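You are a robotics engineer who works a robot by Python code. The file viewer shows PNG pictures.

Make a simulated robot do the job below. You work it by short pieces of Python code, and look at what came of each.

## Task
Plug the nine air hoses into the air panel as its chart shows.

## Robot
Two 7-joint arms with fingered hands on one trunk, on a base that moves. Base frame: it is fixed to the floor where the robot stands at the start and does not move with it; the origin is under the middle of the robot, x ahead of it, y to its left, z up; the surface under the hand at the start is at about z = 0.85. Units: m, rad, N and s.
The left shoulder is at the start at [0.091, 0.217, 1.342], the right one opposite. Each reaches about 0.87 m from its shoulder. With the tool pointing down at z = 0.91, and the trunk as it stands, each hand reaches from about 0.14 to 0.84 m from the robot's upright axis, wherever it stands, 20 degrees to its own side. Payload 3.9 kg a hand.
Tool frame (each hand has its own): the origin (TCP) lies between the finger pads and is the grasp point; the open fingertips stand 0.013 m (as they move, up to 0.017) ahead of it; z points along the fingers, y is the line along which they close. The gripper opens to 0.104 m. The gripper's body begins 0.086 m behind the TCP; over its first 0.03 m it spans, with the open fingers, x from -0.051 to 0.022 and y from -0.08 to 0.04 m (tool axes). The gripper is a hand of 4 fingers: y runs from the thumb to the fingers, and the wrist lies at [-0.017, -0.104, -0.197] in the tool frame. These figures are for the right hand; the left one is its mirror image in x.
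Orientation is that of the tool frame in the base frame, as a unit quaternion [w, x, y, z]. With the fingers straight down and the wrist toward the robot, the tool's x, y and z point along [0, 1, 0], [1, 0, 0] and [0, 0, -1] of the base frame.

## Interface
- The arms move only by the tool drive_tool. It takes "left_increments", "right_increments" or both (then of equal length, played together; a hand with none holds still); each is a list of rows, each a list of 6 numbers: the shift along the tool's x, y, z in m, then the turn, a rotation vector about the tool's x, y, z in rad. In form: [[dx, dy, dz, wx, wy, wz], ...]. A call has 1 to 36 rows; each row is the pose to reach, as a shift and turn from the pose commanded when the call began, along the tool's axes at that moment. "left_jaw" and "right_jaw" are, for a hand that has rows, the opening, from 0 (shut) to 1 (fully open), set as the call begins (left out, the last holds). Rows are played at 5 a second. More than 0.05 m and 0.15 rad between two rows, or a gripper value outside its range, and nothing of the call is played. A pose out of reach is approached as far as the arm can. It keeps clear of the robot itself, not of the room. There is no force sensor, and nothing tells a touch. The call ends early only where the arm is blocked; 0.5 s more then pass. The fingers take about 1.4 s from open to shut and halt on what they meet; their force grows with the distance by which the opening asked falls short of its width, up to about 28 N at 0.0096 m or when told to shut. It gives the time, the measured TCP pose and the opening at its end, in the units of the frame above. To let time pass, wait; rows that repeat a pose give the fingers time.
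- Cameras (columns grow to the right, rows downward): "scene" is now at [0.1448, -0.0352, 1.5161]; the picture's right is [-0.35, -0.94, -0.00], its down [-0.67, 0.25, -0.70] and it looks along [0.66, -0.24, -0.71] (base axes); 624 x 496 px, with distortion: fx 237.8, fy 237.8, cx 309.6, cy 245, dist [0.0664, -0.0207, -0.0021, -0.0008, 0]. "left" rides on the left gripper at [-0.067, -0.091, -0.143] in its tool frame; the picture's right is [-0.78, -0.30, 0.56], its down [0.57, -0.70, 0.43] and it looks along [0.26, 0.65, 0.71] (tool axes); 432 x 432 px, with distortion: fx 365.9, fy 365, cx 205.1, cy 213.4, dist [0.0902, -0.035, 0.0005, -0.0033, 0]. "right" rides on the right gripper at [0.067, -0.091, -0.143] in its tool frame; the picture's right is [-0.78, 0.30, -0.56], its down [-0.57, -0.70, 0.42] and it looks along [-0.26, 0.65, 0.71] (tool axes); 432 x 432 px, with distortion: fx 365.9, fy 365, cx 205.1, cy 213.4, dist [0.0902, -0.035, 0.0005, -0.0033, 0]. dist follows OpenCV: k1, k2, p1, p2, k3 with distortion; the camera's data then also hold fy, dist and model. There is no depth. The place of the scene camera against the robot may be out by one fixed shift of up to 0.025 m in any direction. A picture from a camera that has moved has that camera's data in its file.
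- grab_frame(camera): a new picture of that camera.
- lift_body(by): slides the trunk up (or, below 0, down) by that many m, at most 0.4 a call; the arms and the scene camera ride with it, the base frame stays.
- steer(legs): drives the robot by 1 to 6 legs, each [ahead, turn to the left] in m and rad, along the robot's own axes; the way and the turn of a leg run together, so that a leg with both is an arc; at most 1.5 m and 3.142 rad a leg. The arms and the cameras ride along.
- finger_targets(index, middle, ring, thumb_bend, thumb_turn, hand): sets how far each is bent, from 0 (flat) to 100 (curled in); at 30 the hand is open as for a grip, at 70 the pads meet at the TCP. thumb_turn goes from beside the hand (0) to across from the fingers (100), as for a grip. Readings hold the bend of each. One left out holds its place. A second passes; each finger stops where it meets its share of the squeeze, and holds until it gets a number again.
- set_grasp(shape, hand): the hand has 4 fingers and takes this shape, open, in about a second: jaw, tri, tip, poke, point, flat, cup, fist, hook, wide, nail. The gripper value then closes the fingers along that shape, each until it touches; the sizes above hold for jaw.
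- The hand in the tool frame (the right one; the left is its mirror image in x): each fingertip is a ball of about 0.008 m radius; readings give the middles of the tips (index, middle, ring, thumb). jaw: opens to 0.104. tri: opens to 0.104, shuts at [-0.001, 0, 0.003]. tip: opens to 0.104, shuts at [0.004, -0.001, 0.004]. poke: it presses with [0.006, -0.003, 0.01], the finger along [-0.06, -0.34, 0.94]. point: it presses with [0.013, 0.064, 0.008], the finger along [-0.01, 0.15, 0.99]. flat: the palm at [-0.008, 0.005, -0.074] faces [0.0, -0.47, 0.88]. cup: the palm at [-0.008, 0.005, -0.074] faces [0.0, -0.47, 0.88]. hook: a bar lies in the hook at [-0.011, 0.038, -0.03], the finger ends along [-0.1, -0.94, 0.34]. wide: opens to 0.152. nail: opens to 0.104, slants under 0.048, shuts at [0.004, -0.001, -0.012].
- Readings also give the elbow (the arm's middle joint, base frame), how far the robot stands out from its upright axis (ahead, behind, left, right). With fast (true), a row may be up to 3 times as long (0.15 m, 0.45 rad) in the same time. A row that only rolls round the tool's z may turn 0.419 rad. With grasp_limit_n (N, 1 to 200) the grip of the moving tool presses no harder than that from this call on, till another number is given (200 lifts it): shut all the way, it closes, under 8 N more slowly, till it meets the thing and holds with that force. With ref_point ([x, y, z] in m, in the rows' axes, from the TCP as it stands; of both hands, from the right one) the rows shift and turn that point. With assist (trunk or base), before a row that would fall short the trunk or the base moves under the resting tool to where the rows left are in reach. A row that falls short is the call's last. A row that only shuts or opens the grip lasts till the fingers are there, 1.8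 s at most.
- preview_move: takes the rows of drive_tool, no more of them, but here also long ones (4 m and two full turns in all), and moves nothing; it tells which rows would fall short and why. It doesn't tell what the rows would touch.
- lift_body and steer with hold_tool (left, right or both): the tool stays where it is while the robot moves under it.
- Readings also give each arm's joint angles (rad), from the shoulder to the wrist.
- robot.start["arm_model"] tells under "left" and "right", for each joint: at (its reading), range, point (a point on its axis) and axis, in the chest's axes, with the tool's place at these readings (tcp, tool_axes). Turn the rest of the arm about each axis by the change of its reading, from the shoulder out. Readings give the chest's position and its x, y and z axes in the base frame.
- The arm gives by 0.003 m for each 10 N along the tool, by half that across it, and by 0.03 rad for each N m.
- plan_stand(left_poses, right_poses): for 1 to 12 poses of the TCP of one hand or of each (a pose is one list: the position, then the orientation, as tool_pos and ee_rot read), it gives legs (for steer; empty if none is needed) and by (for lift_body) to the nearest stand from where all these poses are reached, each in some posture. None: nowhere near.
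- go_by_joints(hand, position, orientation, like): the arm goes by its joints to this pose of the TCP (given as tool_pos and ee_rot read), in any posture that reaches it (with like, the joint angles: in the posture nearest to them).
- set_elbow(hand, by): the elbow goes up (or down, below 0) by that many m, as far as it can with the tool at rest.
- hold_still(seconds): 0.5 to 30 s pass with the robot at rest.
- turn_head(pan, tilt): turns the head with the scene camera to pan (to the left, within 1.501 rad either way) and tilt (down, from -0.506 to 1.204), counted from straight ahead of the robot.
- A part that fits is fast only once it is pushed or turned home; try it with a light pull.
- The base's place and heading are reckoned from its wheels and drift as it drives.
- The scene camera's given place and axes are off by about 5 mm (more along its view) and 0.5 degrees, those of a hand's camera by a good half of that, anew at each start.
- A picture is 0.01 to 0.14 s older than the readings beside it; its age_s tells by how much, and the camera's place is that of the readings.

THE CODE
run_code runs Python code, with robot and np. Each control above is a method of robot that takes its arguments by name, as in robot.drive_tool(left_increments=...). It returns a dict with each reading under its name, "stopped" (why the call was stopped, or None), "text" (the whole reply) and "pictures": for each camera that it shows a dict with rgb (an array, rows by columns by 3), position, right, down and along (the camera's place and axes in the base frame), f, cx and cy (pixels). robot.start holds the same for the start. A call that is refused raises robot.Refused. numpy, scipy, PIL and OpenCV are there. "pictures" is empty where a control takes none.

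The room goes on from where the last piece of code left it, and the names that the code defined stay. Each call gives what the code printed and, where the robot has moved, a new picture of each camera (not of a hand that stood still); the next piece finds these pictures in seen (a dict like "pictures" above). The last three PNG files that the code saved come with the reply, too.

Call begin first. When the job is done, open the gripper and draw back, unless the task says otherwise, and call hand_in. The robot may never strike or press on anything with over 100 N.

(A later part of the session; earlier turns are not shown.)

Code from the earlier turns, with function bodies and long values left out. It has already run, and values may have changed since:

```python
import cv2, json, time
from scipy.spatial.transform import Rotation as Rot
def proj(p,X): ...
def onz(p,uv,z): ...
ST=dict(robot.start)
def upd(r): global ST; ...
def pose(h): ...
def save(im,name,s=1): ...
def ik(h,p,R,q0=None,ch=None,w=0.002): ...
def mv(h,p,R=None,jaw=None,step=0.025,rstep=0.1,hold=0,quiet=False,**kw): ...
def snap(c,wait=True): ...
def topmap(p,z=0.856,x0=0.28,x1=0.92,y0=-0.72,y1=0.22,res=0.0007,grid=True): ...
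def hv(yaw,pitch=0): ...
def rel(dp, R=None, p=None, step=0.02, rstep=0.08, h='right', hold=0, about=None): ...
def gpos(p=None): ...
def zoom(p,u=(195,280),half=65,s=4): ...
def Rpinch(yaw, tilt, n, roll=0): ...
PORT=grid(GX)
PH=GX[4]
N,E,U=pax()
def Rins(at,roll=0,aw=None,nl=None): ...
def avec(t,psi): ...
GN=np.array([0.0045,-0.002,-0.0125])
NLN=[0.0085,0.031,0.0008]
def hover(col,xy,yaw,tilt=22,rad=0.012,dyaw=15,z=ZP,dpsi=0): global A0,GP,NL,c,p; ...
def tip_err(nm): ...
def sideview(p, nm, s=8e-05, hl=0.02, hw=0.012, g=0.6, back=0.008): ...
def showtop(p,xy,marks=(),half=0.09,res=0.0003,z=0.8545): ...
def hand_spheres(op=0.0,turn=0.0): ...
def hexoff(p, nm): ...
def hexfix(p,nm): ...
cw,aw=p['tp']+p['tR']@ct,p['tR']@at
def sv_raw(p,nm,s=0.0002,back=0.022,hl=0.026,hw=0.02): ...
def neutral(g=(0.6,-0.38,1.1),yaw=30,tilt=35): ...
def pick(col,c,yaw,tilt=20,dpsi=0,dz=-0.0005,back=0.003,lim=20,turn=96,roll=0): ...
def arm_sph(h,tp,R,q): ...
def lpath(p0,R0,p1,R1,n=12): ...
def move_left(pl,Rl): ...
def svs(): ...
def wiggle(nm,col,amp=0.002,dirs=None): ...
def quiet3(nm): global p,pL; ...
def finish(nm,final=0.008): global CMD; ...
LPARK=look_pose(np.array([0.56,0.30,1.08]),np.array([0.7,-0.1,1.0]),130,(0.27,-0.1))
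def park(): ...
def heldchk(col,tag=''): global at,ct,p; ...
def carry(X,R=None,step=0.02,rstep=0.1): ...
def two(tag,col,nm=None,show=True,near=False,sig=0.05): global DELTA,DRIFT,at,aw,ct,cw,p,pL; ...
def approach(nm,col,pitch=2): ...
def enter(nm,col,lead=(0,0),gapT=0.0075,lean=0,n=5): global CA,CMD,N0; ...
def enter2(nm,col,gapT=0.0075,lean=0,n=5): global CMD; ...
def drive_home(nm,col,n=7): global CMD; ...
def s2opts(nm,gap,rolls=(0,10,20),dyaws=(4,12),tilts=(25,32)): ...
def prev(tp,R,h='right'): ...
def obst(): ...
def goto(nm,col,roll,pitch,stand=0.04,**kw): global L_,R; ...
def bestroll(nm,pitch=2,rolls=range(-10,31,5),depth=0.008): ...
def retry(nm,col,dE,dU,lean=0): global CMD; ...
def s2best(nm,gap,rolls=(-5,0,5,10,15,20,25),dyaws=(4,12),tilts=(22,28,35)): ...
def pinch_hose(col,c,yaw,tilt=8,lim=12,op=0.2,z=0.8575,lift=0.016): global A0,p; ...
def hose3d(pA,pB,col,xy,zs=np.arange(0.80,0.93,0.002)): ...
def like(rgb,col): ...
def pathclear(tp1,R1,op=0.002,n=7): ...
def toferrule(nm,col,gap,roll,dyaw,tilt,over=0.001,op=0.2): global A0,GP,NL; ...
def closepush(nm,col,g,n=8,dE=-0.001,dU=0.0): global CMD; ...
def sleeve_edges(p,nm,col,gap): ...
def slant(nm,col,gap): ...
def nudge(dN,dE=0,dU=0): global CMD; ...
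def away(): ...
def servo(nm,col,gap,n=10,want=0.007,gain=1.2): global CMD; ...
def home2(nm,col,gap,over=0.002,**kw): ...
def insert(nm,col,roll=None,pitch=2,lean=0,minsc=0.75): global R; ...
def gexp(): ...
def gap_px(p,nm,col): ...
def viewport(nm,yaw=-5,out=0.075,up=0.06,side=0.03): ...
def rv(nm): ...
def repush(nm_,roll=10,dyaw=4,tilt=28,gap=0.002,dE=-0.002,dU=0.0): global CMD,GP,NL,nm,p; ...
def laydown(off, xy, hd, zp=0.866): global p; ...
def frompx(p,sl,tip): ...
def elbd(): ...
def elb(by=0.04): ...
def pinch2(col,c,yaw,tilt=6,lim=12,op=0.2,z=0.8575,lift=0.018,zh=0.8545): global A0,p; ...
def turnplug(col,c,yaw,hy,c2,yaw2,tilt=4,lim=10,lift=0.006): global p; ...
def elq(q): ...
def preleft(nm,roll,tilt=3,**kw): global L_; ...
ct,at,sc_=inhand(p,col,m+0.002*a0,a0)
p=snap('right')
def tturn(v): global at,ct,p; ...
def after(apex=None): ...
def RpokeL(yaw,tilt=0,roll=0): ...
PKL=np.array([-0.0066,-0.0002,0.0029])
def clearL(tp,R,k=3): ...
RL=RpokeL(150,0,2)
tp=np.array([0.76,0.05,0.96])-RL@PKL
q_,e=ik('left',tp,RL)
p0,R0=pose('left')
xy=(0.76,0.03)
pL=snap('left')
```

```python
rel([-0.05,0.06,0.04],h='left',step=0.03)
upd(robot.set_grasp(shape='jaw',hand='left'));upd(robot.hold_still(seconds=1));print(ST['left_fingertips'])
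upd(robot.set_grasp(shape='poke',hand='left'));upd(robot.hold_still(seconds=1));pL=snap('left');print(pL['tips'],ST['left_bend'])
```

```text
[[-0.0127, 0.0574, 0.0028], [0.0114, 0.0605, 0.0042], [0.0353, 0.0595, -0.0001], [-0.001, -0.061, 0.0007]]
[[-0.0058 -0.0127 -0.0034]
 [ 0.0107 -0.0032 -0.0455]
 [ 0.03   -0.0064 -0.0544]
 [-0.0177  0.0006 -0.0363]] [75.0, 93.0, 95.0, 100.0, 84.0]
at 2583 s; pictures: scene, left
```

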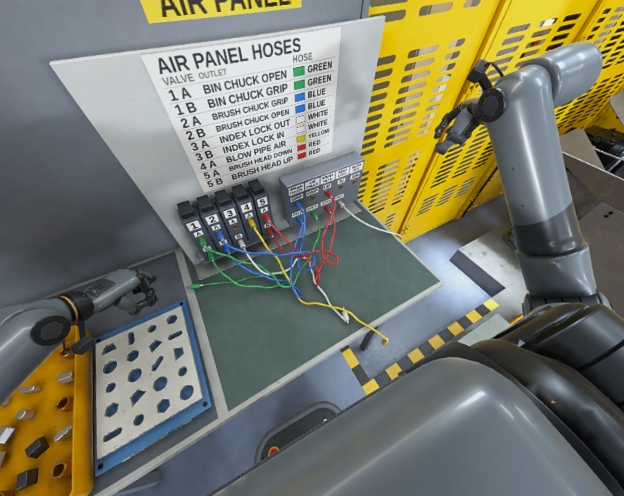

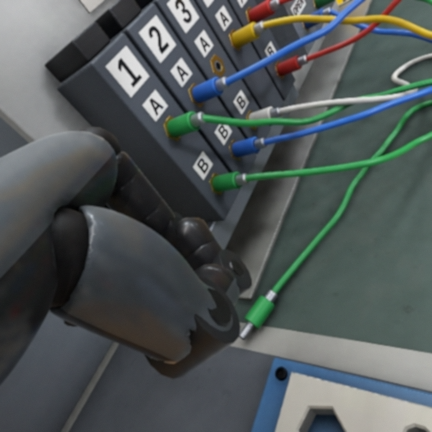

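```python
PKL=pL['tips'][0].copy()
def lp(p_=None):
    p0,R0=(p_['tp'],p_['tR']) if p_ is not None else pose('left');return p0+R0@PKL
RL=RpokeL(150,0,2);X=np.array([0.809,0.042,0.90]);print(clearL(X-[0,0,0.04]-RL@PKL,RL,k=4))
mv('left',np.array([0.79,0.06,0.95])-RL@PKL,RL,step=0.03);mv('left',X-RL@PKL,RL,step=0.02);pL=snap('left');i0=pL['rgb'];print(lp(pL))
rel(np.array([0.809,0.042,0.875])-lp(pL),None,pL,h='left',step=0.01);pL=snap('left');print(lp(pL));save(np.hstack([i0,pL['rgb']]),'a.png')
xy=(0.79,0.04);save(showtop(pL,xy,marks=[lp(pL)],half=0.06,res=0.0003),'b.png')
```

```text
[(4.5, 'thIP', 'low'), (13.0, 'PIP', 'rail'), (13.4, 'rPIP', 'plate'), (17.9, 'midPIP', 'plate')]
[0.8092 0.0407 0.9008]
[0.8087 0.0427 0.8744]
at 2588 s; pictures: scene, left, a.png, b.png
```

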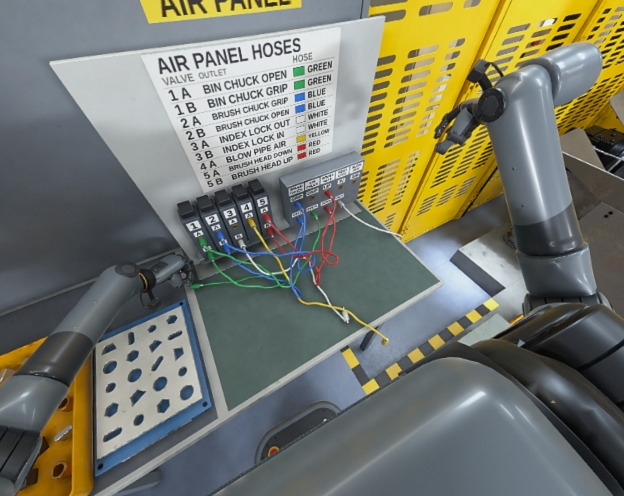

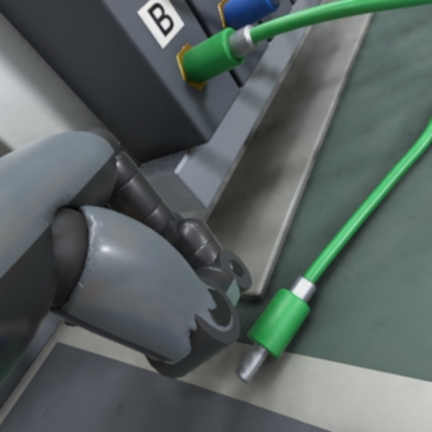

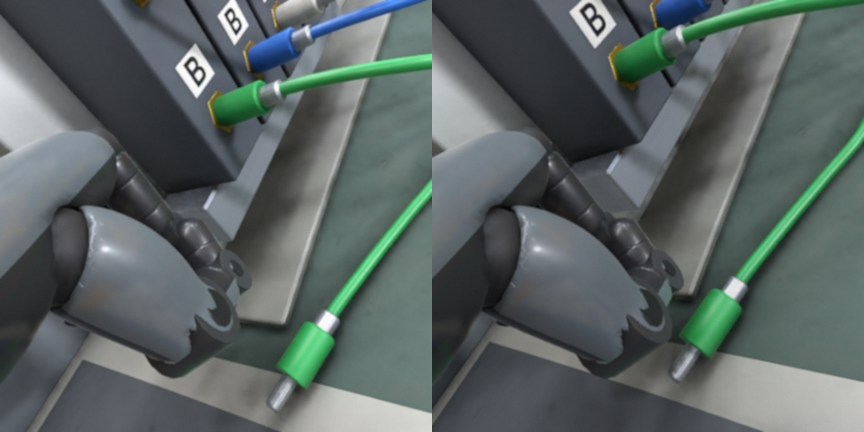

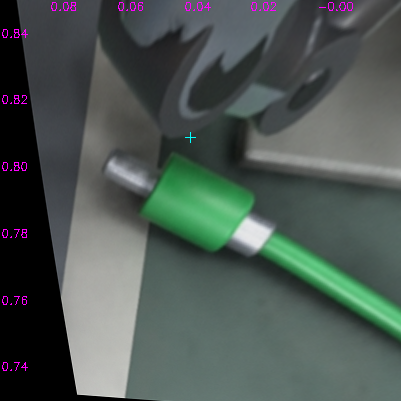

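```python
rel(np.array([0.8095,0.0415,0.8598])-lp(pL),None,pL,h='left',step=0.006);pL=snap('left');print(lp(pL));o=[]
cur=np.array([0.8095,0.0415])
for k,b in enumerate([(0.788,0.036),(0.76,0.025),(0.72,0.016)]):
    rel(np.r_[np.array(b)-cur,0],h='left',step=0.007);cur=np.array(b)
    if k: pL=snap('left');o.append(pL['rgb']);print(lp(pL))
save(np.hstack(o),'a.png')
```

```text
[0.81   0.0406 0.8603]
[0.7616 0.0242 0.8608]
[0.7202 0.0156 0.8598]
at 2595 s; pictures: scene, left, a.png
```

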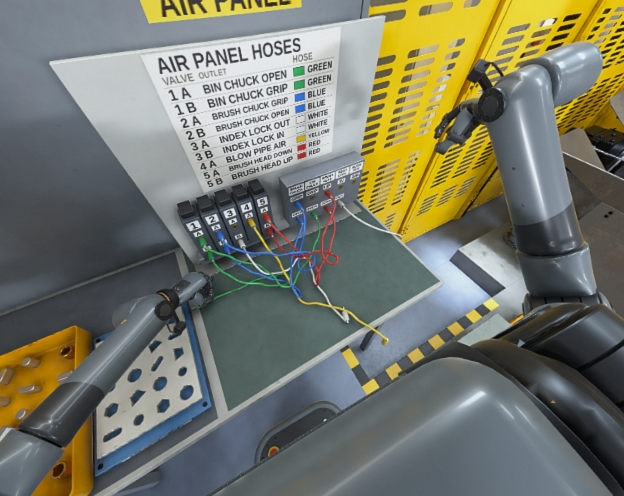

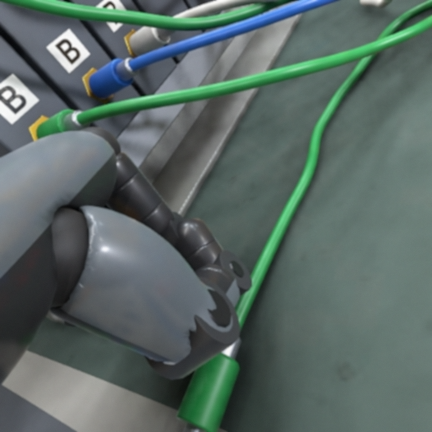

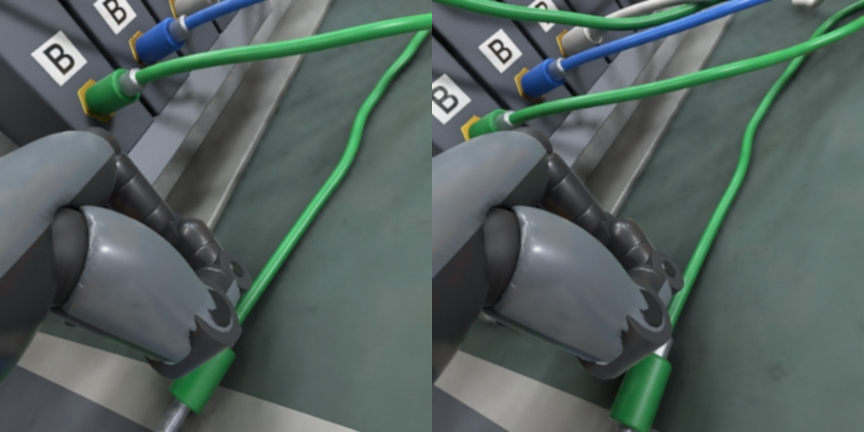

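```python
o=[]
for k,b in enumerate([(0.66,0.005),(0.615,-0.002),(0.575,-0.006)]):
    rel(np.r_[np.array(b)-cur,0],h='left',step=0.008);cur=np.array(b)
    if k!=1: pL=snap('left');o.append(pL['rgb']);print(lp(pL))
rel([0.008,0,0.07],h='left',step=0.015);upd(robot.hold_still(seconds=1));pL=snap('left');o.append(pL['rgb']);save(np.hstack(o),'a.png');print(ST['left_joint angles'])
```

```text
[0.6615 0.005  0.8604]
[ 0.5764 -0.0053  0.861 ]
[-0.03, 0.595, -0.695, 2.019, 0.56, -0.63, -0.091]
at 2605 s; pictures: scene, left, a.png
```

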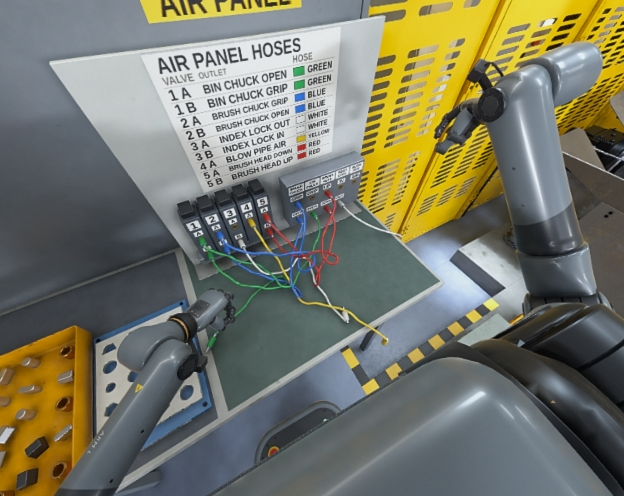

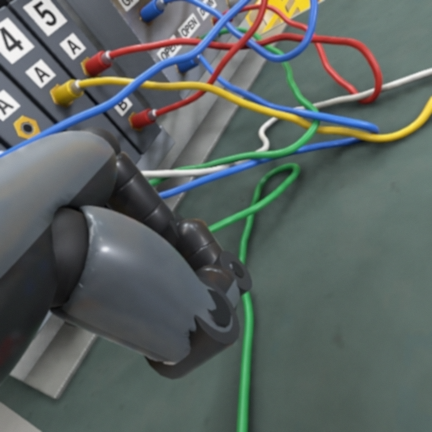

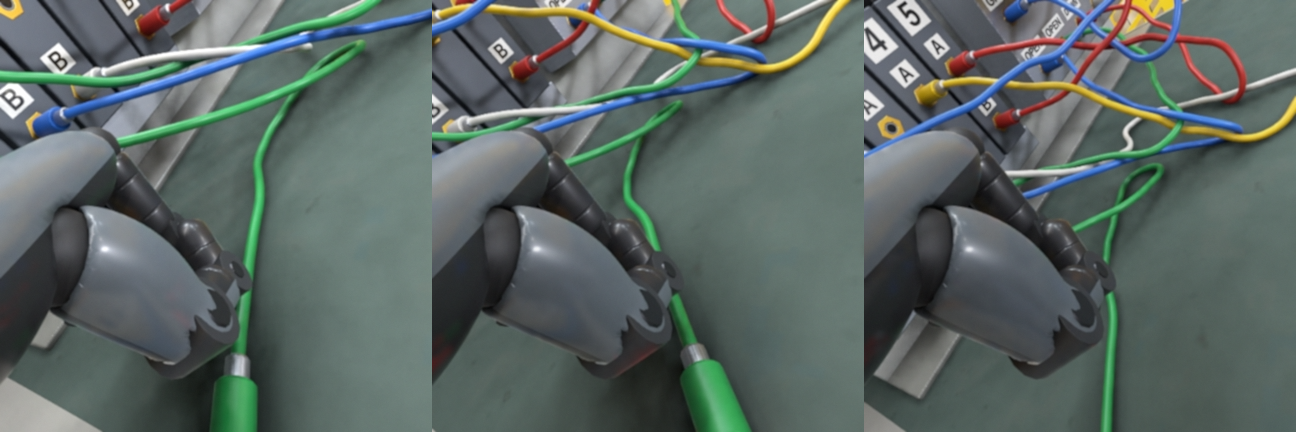

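```python
rel([0.02,0.1,0.13],h='left',step=0.03);upd(robot.set_grasp(shape='jaw',hand='left'));upd(robot.set_grasp(shape='fist',hand='left'));upd(robot.hold_still(seconds=1))
pL=snap('left');print(pL['tips'])
xy=(0.6,0.04);save(showtop(pL,xy,half=0.12,res=0.0004),'a.png')
move_left(LPARK[0]+[0,0.08,0.03],LPARK[1]);Sc=snap('scene');save(topmap(Sc,res=0.0008),'b.png')
```

```text
[[-0.0079 -0.0045 -0.0551]
 [ 0.0112 -0.007  -0.055 ]
 [ 0.0299 -0.0099 -0.0612]
 [-0.0204  0.0159 -0.0194]]
left direct [0.194 0.201 0.62 ]
at 2615 s; pictures: scene, left, a.png, b.png
```

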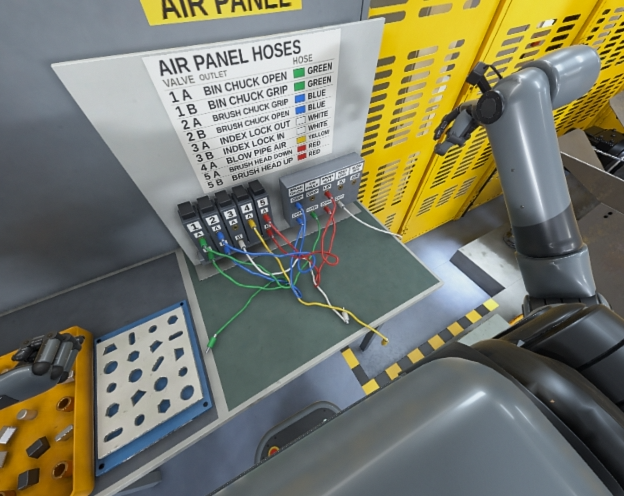

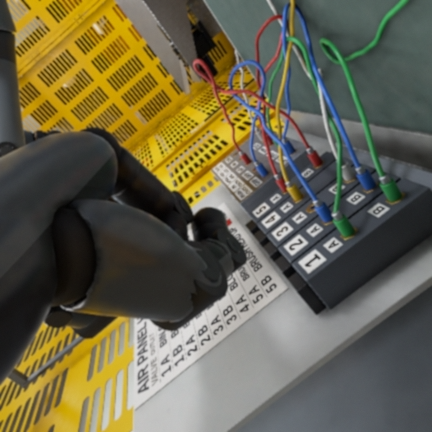

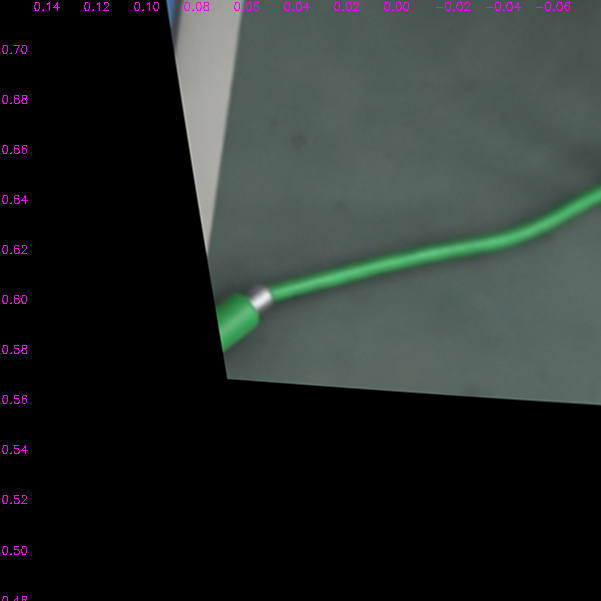

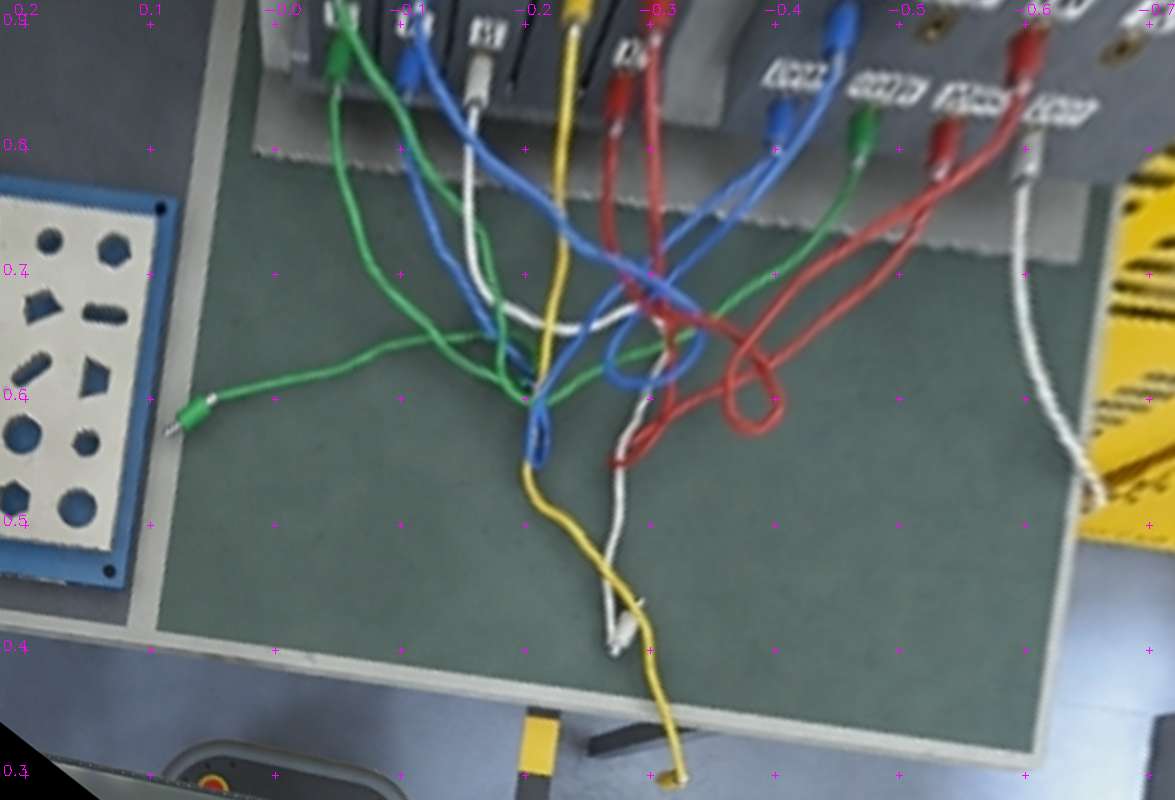

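```python
upd(robot.lift_body(by=0.08));neutral((0.6,-0.3,1.16),40,25);col='green';GP,NL=GN,NLN
R,_=Rpinch(80,20,NLN);rel(np.array([0.54,-0.14,1.07])-gpos(),R,about=GP,step=0.03,rstep=0.12)
R,_=Rpinch(105,20,NLN);rel(np.array([0.56,-0.0,0.98])-gpos(),R,about=GP,step=0.03,rstep=0.12);print(elbd())
if elbd()[1]>-0.33: upd(robot.set_elbow(hand='right',by=0.025))
c,yaw,sc_=hover(col,(0.588,0.067),127,20,0.009,15,dpsi=-17);save(zoom(p,(195,255),120,2),'a.png');print(elbd())
```

```text
ik [-0.07  0.41 -0.25  2.24 -0.   -1.38  1.23] 0.0
[-0.073, 0.393, -0.251, 2.227, -0.017, -1.377, 1.216] [0.146, -0.2975, 1.1697]
[ 0.087 -0.288]
hover [0.5876 0.0724 0.859 ] 129.3 0.99 [0.335, 0.265, -1.136, 1.386, 0.099, -0.691, 1.119]
[ 0.185 -0.268]
at 2627 s; pictures: scene, right, left, a.png
```

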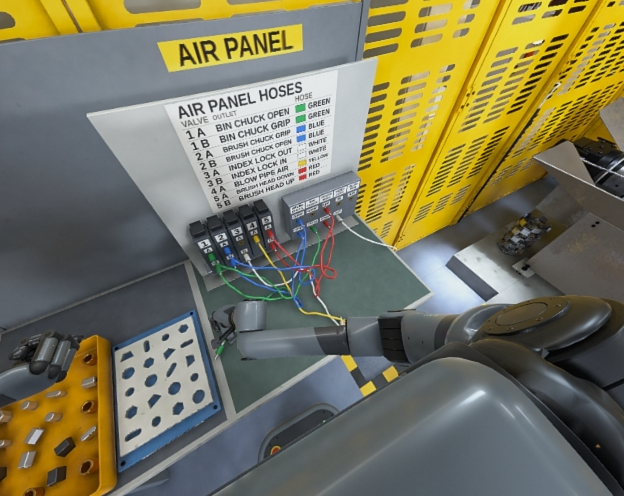

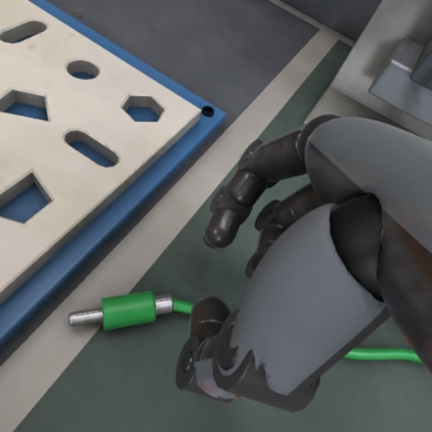

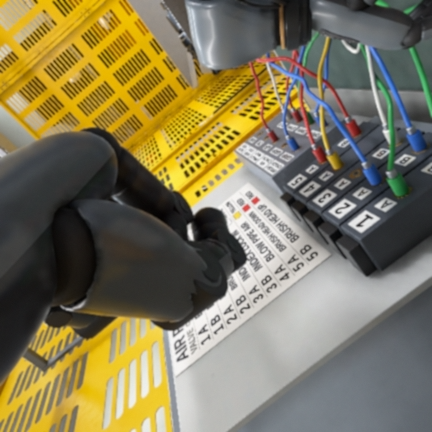

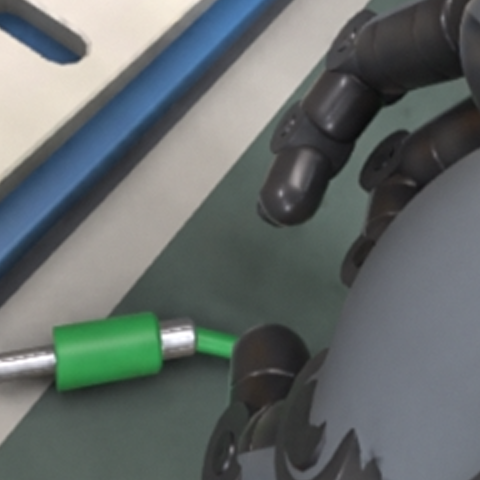

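```python
edge=onz(p,np.array([[5.,340],[110,235],[222,122]]),0.856);print(edge)
R,_=Rpinch(yaw-19,20,NLN);S_=hand_spheres(0.005)
ymax=max((c-R@GN+R@np.array(S_[k][0]))[1]+S_[k][1] for k in('index','ixDIP','ixPIP'));print(ymax)
if ymax<edge[1,1]-0.005: pick(col,c,yaw,20,-19,back=0.003,lim=26,turn=98.6,dz=0.0008);print(elbd(),ST['right_bend'])
```

```text
[[0.5509 0.1144 0.856 ]
 [0.6221 0.1048 0.856 ]
 [0.7556 0.0861 0.856 ]]
0.08606134220104894
clear [(140.7, 'rMCP', '1B'), (156.5, 'rMCP', '2B')] 0.59
down 0.74 [-0.0026 -0.0002  0.0024] [0.295, 0.136, -1.152, 1.175, -0.03, -0.579, 1.164]
held 0.81 [11.  -2.3 -7.3] [17.1 -0.5] ahead 4.4 up -4.1 gap 26.5 0.0107
[ 0.0078  0.0102 -0.0118  0.0083 -0.0163 -0.0133]
[ 0.17  -0.239] [74.0, 100.0, 100.0, 50.0, 96.0]
at 2634 s; pictures: scene, right, a.png
```

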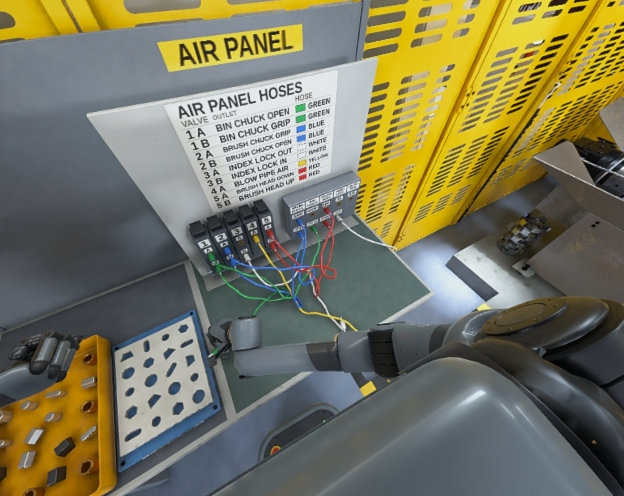

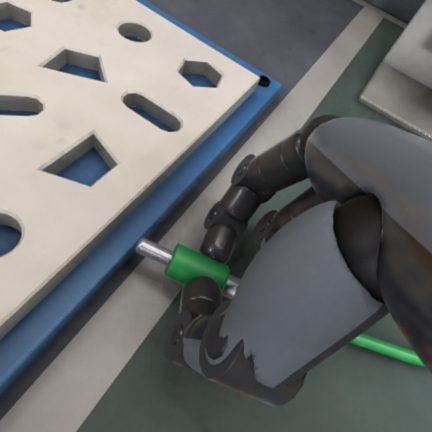

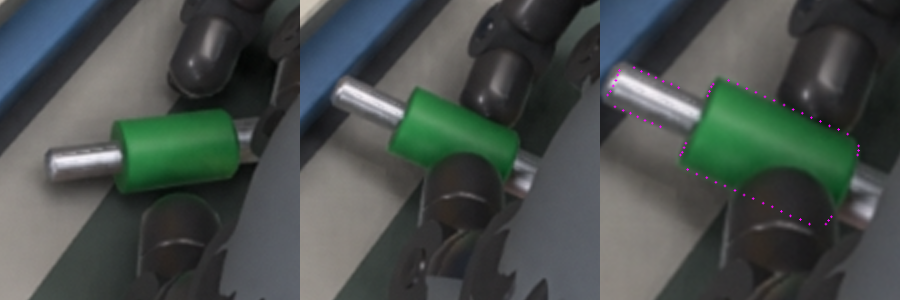

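```python
nm='c2t';vs=[];ims=[]
carry([0.57,0.05,0.97],Rins(at,0,hv(108,12)),step=0.02);print(elbd())
carry([0.55,0.04,1.11],Rins(at,0,hv(100,25)),step=0.02);o=[heldchk(col)];print(p['tips'][[0,3]].ravel(),elbd());s_=[zoom(snap('scene'),(265,285),70,3)]
carry([0.56,-0.13,1.12],Rins(at,3,hv(55,15)),step=0.022,rstep=0.12);o.append(heldchk(col));print(p['tips'][[0,3]].ravel(),elbd());s_.append(zoom(snap('scene'),(265,285),70,3))
pL=snap('left',False)
save(np.hstack(o),'a.png');save(np.hstack(s_+[cv2.resize(pL['rgb'],(420,420))]),'b.png')
```

```text
[ 0.194 -0.342]
held  2638.8 0.84 [18.7  1.9] ahead 5.1 up -4.1 gap 26.4 [0.548 0.035 1.11 ]
[ 0.0078  0.0102 -0.0118  0.0071 -0.0162 -0.0126] [ 0.168 -0.39 ]
held  2642.4 0.82 [15.9  1. ] ahead 4.9 up -4.0 gap 26.5 [ 0.555 -0.134  1.124]
[ 0.0079  0.0103 -0.0119  0.0071 -0.0162 -0.0126] [ 0.055 -0.399]
at 2643 s; pictures: scene, right, a.png, b.png
```

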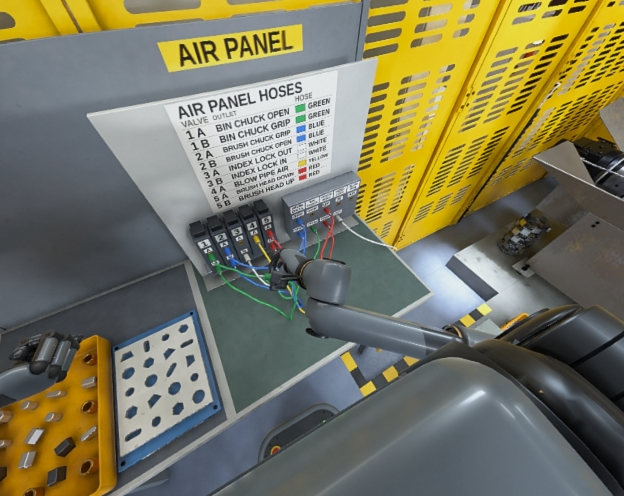

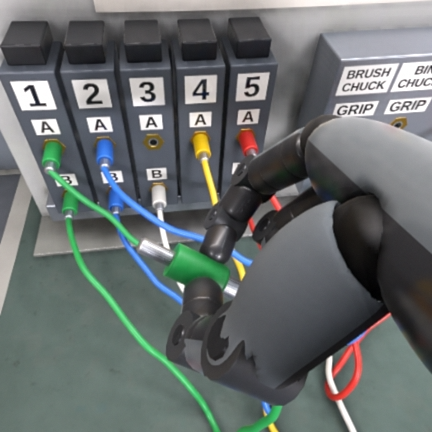

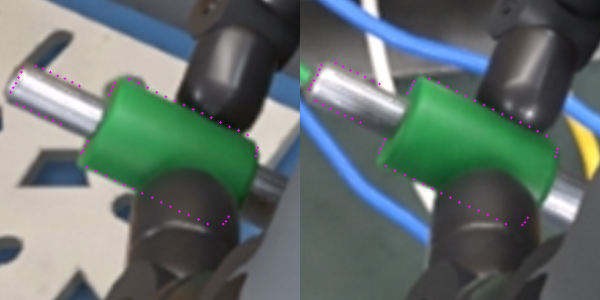

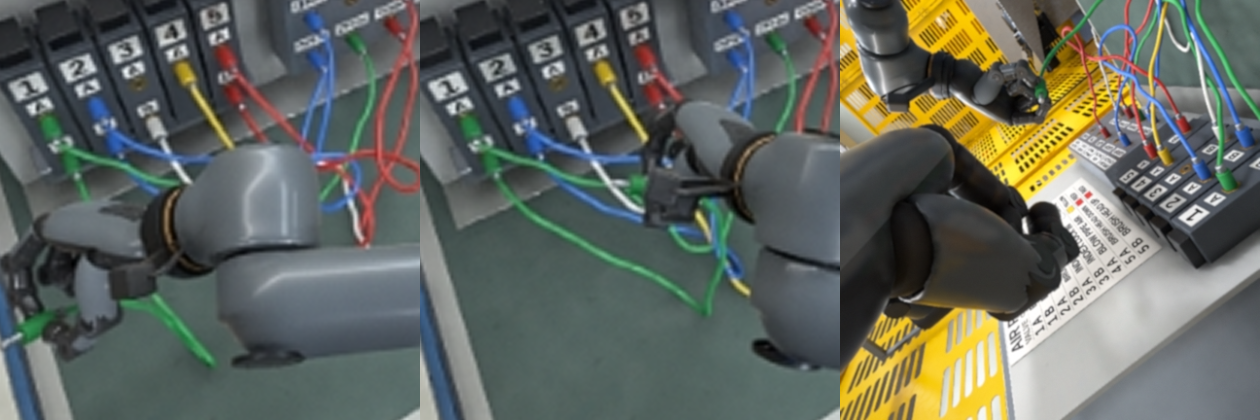

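```python
carry([0.61,-0.29,1.11],Rins(at,5,hv(20,8)),step=0.02,rstep=0.12)
carry(PORT[nm]-N*0.085+U*0.03,Rins(at,7,hv(np.degrees(PH),4)),step=0.015,rstep=0.12);o=[heldchk(col)];print(p['tips'][[0,3]].ravel(),elbd())
upd(robot.lift_body(by=-0.1,hold_tool='right'));print(ST['chest position'],elbd())
o.append(heldchk(col));save(np.hstack(o),'a.png');print(bestroll(nm,2,(0,3,5,7,10)))
a=avec(3,0);_at=at;at=a;print(bestroll(nm,2,(0,3,5,7,10)));at=_at
```

```text
held  2648.4 0.77 [17.4  2.9] ahead 4.9 up -4.6 gap 26.5 [ 0.664 -0.396  1.056]
[ 0.0079  0.0103 -0.0119  0.0071 -0.0162 -0.0126] [ 0.178 -0.339]
[0.1362, 0.0411, 1.3462] [ 0.199 -0.349]
held  2651.2 0.78 [15.6  1.8] ahead 4.8 up -4.7 gap 26.5 [ 0.664 -0.397  1.056]
[((6.4, 'thIP', 'c1t'), 0), ((7.7, 'thIP', 'c1t'), 3), ((8.7, 'thIP', 'c1t'), 5), ((9.7, 'thIP', 'c1t'), 7), ((7.1, 'ixPIP', 'c3t'), 10)]
7
[((6.6, 'thIP', 'c1t'), 0), ((8.0, 'thIP', 'c1t'), 3), ((9.0, 'thIP', 'c1t'), 5), ((10.1, 'thIP', 'c1t'), 7), ((8.4, 'ixPIP', 'c3t'), 10)]
7
at 2651 s; pictures: scene, right, left, a.png
```

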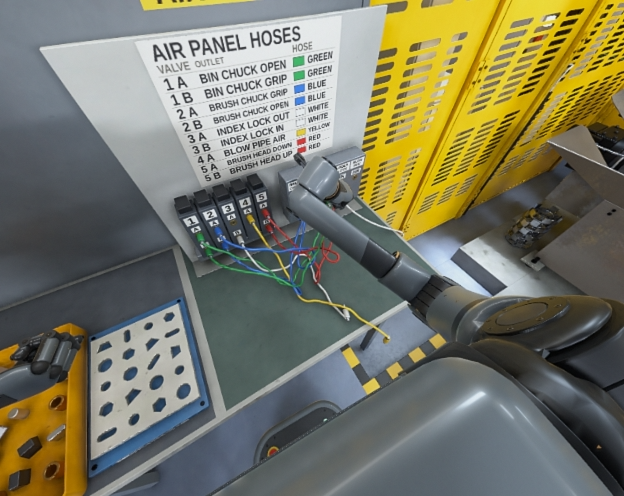

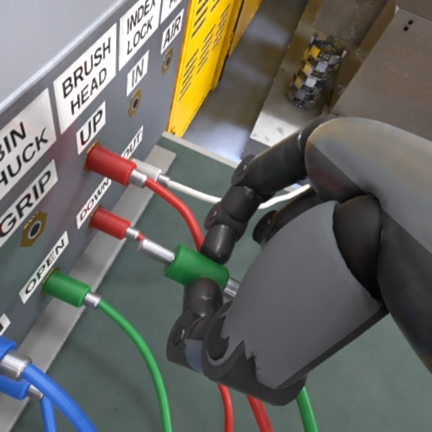

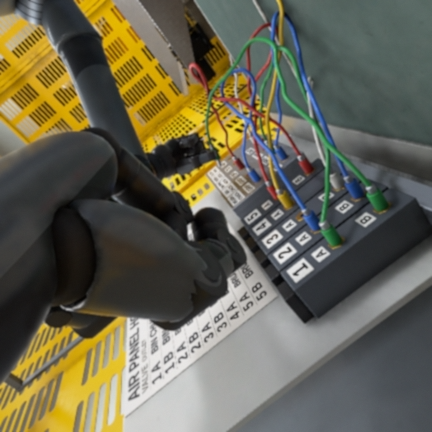

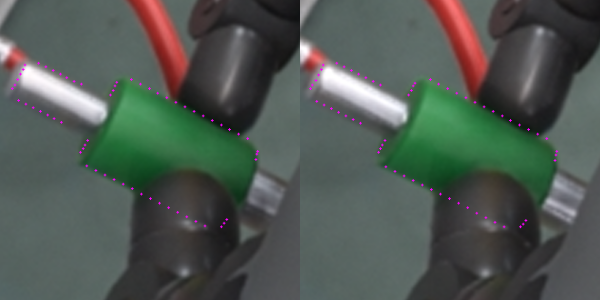

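```python
_obst0=obst
def obst():
    rig,soft=_obst0();P_=np.array([[0.76,-0.09,1.02],[0.69,-0.135,1.005],[0.63,-0.2,0.995],[0.58,-0.27,0.99],[0.62,-0.33,1.0],[0.715,-0.405,1.02]])
    ex=[a+(b-a)*t for a,b in zip(P_[:-1],P_[1:]) for t in np.linspace(0,1,5)]
    return rig,np.r_[soft,ex]
roll=7
sc_=goto(nm,col,roll,2,stand=0.035,els=(17,24),azs=(8,13,18),rolls=(100,125,150,175),dists=(0.34,0.38,0.43));print(sc_)
if sc_: save(ims[-1],'a.png')
```

```text
clear at 8mm [(9.7, 'thIP', 'c1t'), (10.1, 'ixPIP', 'c3t'), (11.8, 'ixDIP', 'c3t')] margin 0.39
(0.34, 13, 17, 100) [0.018 0.089 0.038] 0.77 [ 1.07  0.37 -1.13  0.98 -0.7   0.51  0.6 ]
(0.34, 18, 17, 100) [0.029 0.089 0.027] 0.81 [ 1.04  0.41 -1.12  1.11 -0.87  0.38  0.79]
left direct [0.018 0.088 0.045]
mv err [-0.0007 -0.0029 -0.0034] 0.002 ["left joints allow a turn about the tool's z of: [1.745, -1.222]", 'trunk travel left (down, up): [-0.796, 0.144]']
standoff 2656.9 1 0 tip [-36.7  -3.    5.3] dir [ 6.3 12.2] sc 1.16 [ 5.9 -5.2] ahead 2.3 up -4.5 gap 26.5 drift [-3.8  5.7]
[0.4, 0.489, -0.372, 1.609, -0.019, -1.709, 1.944]
1.1562960147857666
at 2657 s; pictures: scene, right, left, a.png
```

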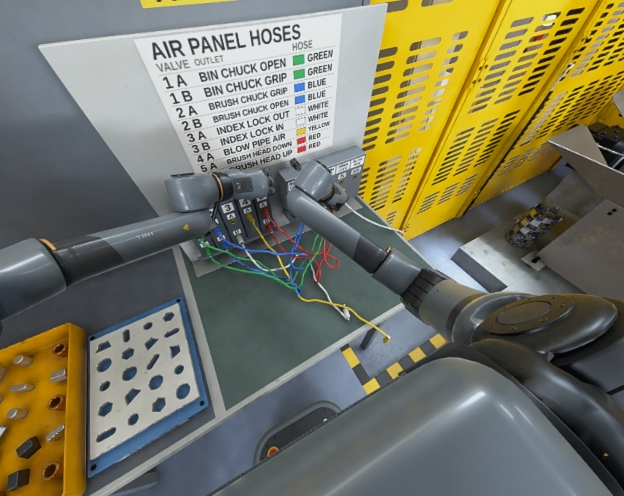

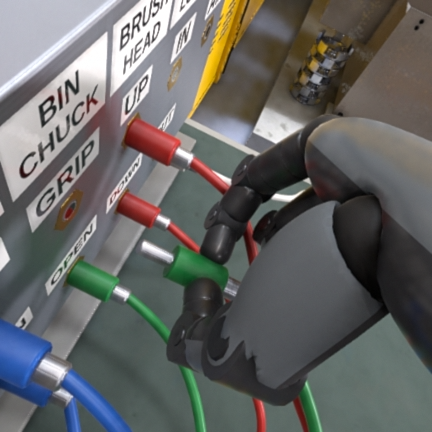

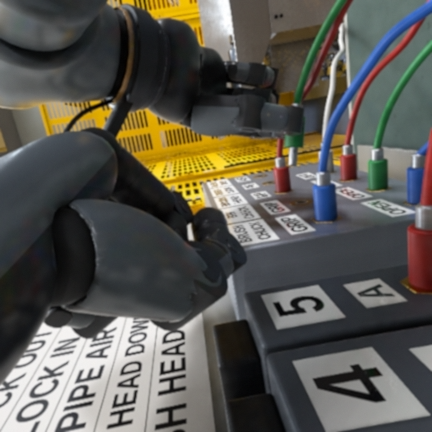

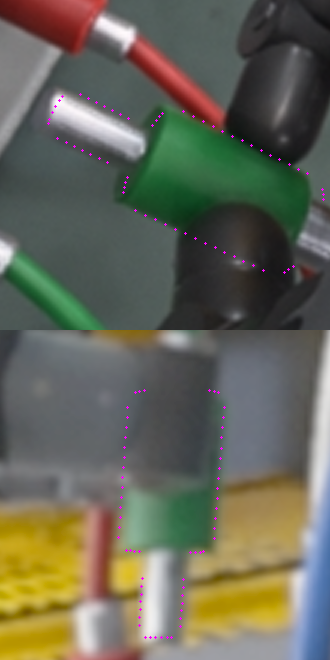

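```python
roll=bestroll(nm,2,(3,5,7,9));print(roll)
g=insert(nm,col,roll,pitch=1);print(g,ST['right_joint angles']);save(np.vstack(vs[-4:]),'a.png')
```

```text
[((8.5, 'thIP', 'c1t'), 3), ((9.4, 'thIP', 'c1t'), 5), ((9.5, 'thIP', 'outlets'), 7), ((8.1, 'ixPIP', 'c3t'), 9)]
7
pitch 1 [(7.1, 'cam', 'plate'), (9.2, 'thIP', 'outlets')]
near 2660.2 None -2.7 tip [-14.1  -0.7  -1.7] dir [-1.  -1.4] sc 0.86 [ 8.3 -4. ] ahead 2.1 up -5.9 gap 26.5 drift [ 1.  -2.8]
mouth 2661.8 None -2.7 tip [-2.7  0.5 -0.2] dir [-0.6  0.9] sc 0.69 [ 6.  -4.6] ahead 3.0 up -7.6 gap 26.5 drift [ 0.6 -0.6]
clear in [(9.1, 'cam', 'plate'), (11.0, 'thIP', 'outlets')]
None [0.991, 0.894, -1.168, 1.421, 0.85, -1.662, 2.375]
at 2662 s; pictures: scene, right, a.png
```

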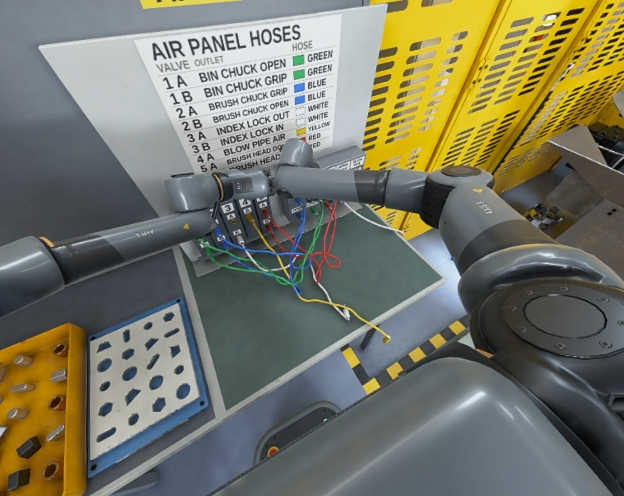

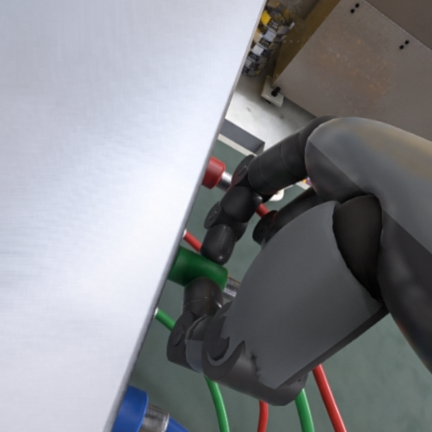

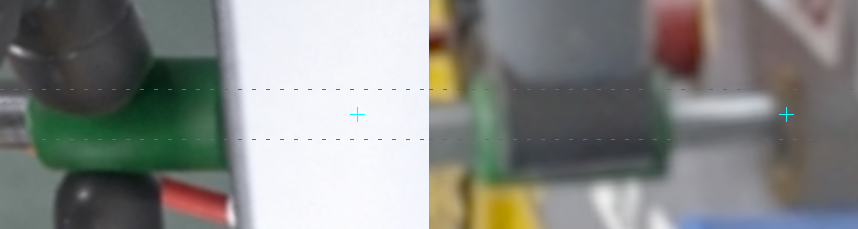

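```python
p=snap('right');pL=snap('left',False);print(hexoff(pL,nm))
a=sideview(pL,nm,0.00007,hl=0.025,hw=0.016,g=0.9,back=0.008);b=sideview(p,nm,0.00007,hl=0.025,hw=0.016,g=0.7,back=0.025)
save(np.hstack([a,b]),'a.png');save(cv2.resize(zoom(pL,tuple(proj(pL,PORT[nm]).astype(int)),45,8),None,fx=1,fy=1),'b.png')
for k in('c1t','c3t'): print(k,sleeve_edges(p,k,'blue' if k=='c1t' else 'red',0.0))
```

```text
(np.float64(-0.0028), array([ 0.0395,  0.2839, -0.958 ]))
c1t [(0.039, 13.2, 1.8), (0.039, 0.6, 1.8)]
c3t [(0.042, -1.7, -0.8), (0.019, 8.9, 1.2)]
at 2662 s; pictures: scene, a.png, b.png
```

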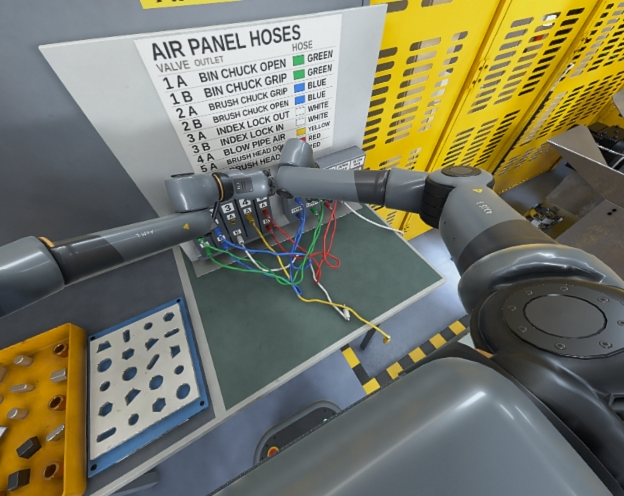

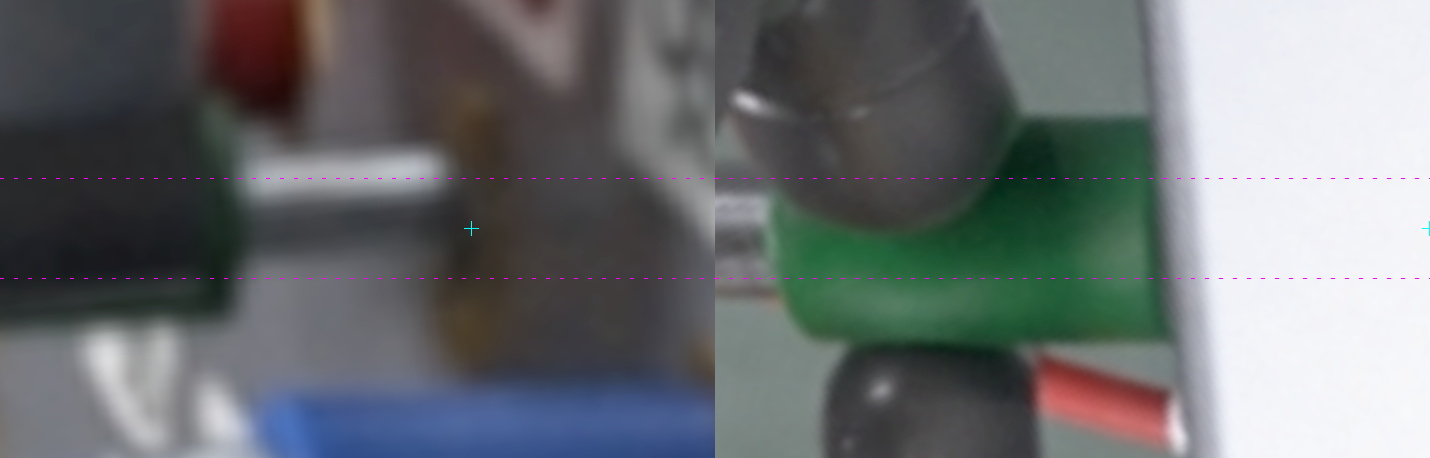

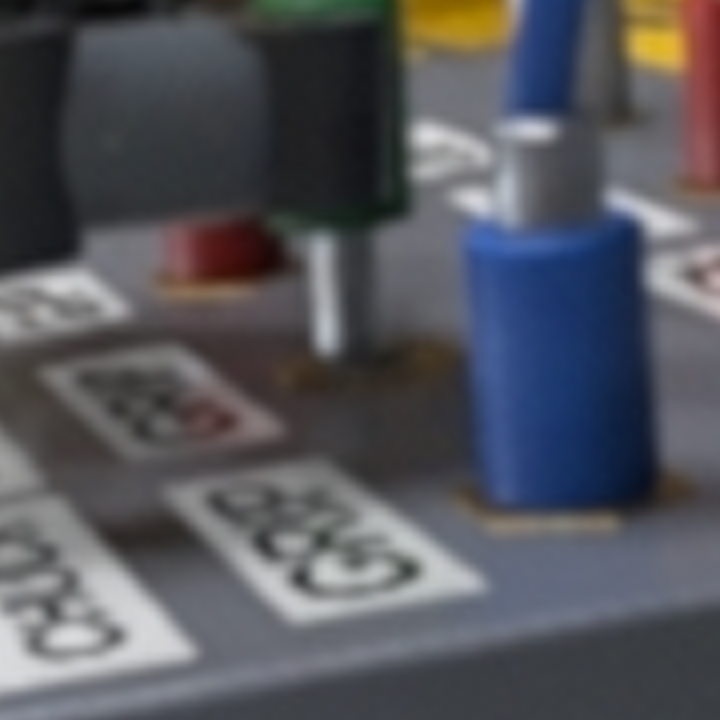

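```python
_hexfix=hexfix
hexfix=lambda p_,nm_:(p_,None)
ct=ct+p['tR'].T@np.array([0,0,0.002])
sc_=two('mouth',col,nm,near=True,show=True,sig=0.1);save(ims[-1],'a.png');print(sv_raw(p,nm)[3]@E,sv_raw(p,nm)[3][2])
```

```text
mouth 2663.0 None None tip [-2.1 -0.8  3.1] dir [0.6 3.7] sc 0.76 [ 3.4 -6. ] ahead 3.3 up -6.0 gap 26.5 drift [-1.5  1.3]
0.8997854686071126 0.436332568671511
at 2663 s; pictures: scene, a.png
```

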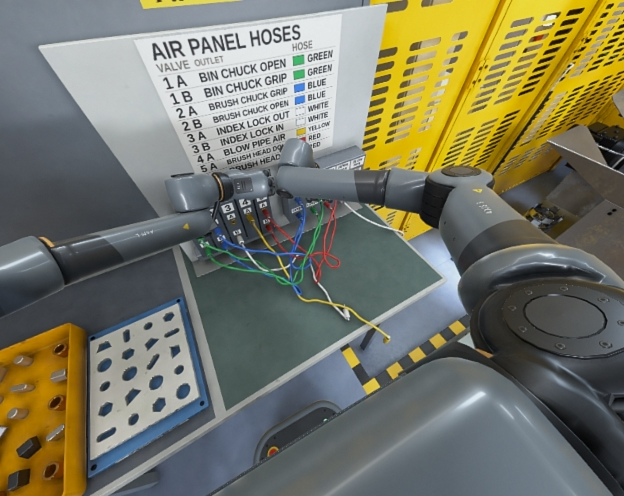

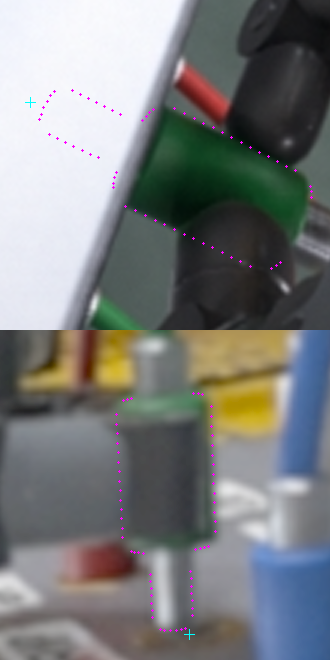

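```python
cw=cw-U*0.0005-E*0.0002;ct=p['tR'].T@(cw-p['tp']);print(tip_err(nm))
g=enter(nm,col);print(g,ST['right_joint angles']);save(np.vstack(vs[-4:]),'a.png')
```

```text
[-0.0021 -0.001   0.0026]
  in: gap 35.0 depth 1.9 over 1.1 lat [ 0.6 -3. ] [(10.6, 'thIP', 'c1t')]
  in: gap 36.4 depth 1.9 over 2.5 lat [ 0.1 -1. ] [(11.2, 'thIP', 'c1t')]
  in: gap 34.0 depth 5.1 over 1.8 lat [0.1 0.8] [(11.2, 'cam', 'plate')]
  in: gap 32.2 depth 7.6 over 2.5 lat [0.5 0.5] [(8.8, 'cam', 'plate')]
  in: gap 32.8 depth 9.3 over 3.3 lat [0.2 0.4] [(7.2, 'cam', 'plate')]
  in: gap None depth 10.4 over 3.8 lat [-0.3  0.3] [(5.9, 'cam', 'plate')]
None [1.016, 0.845, -1.173, 1.332, 0.846, -1.646, 2.342]
at 2671 s; pictures: scene, right, a.png
```

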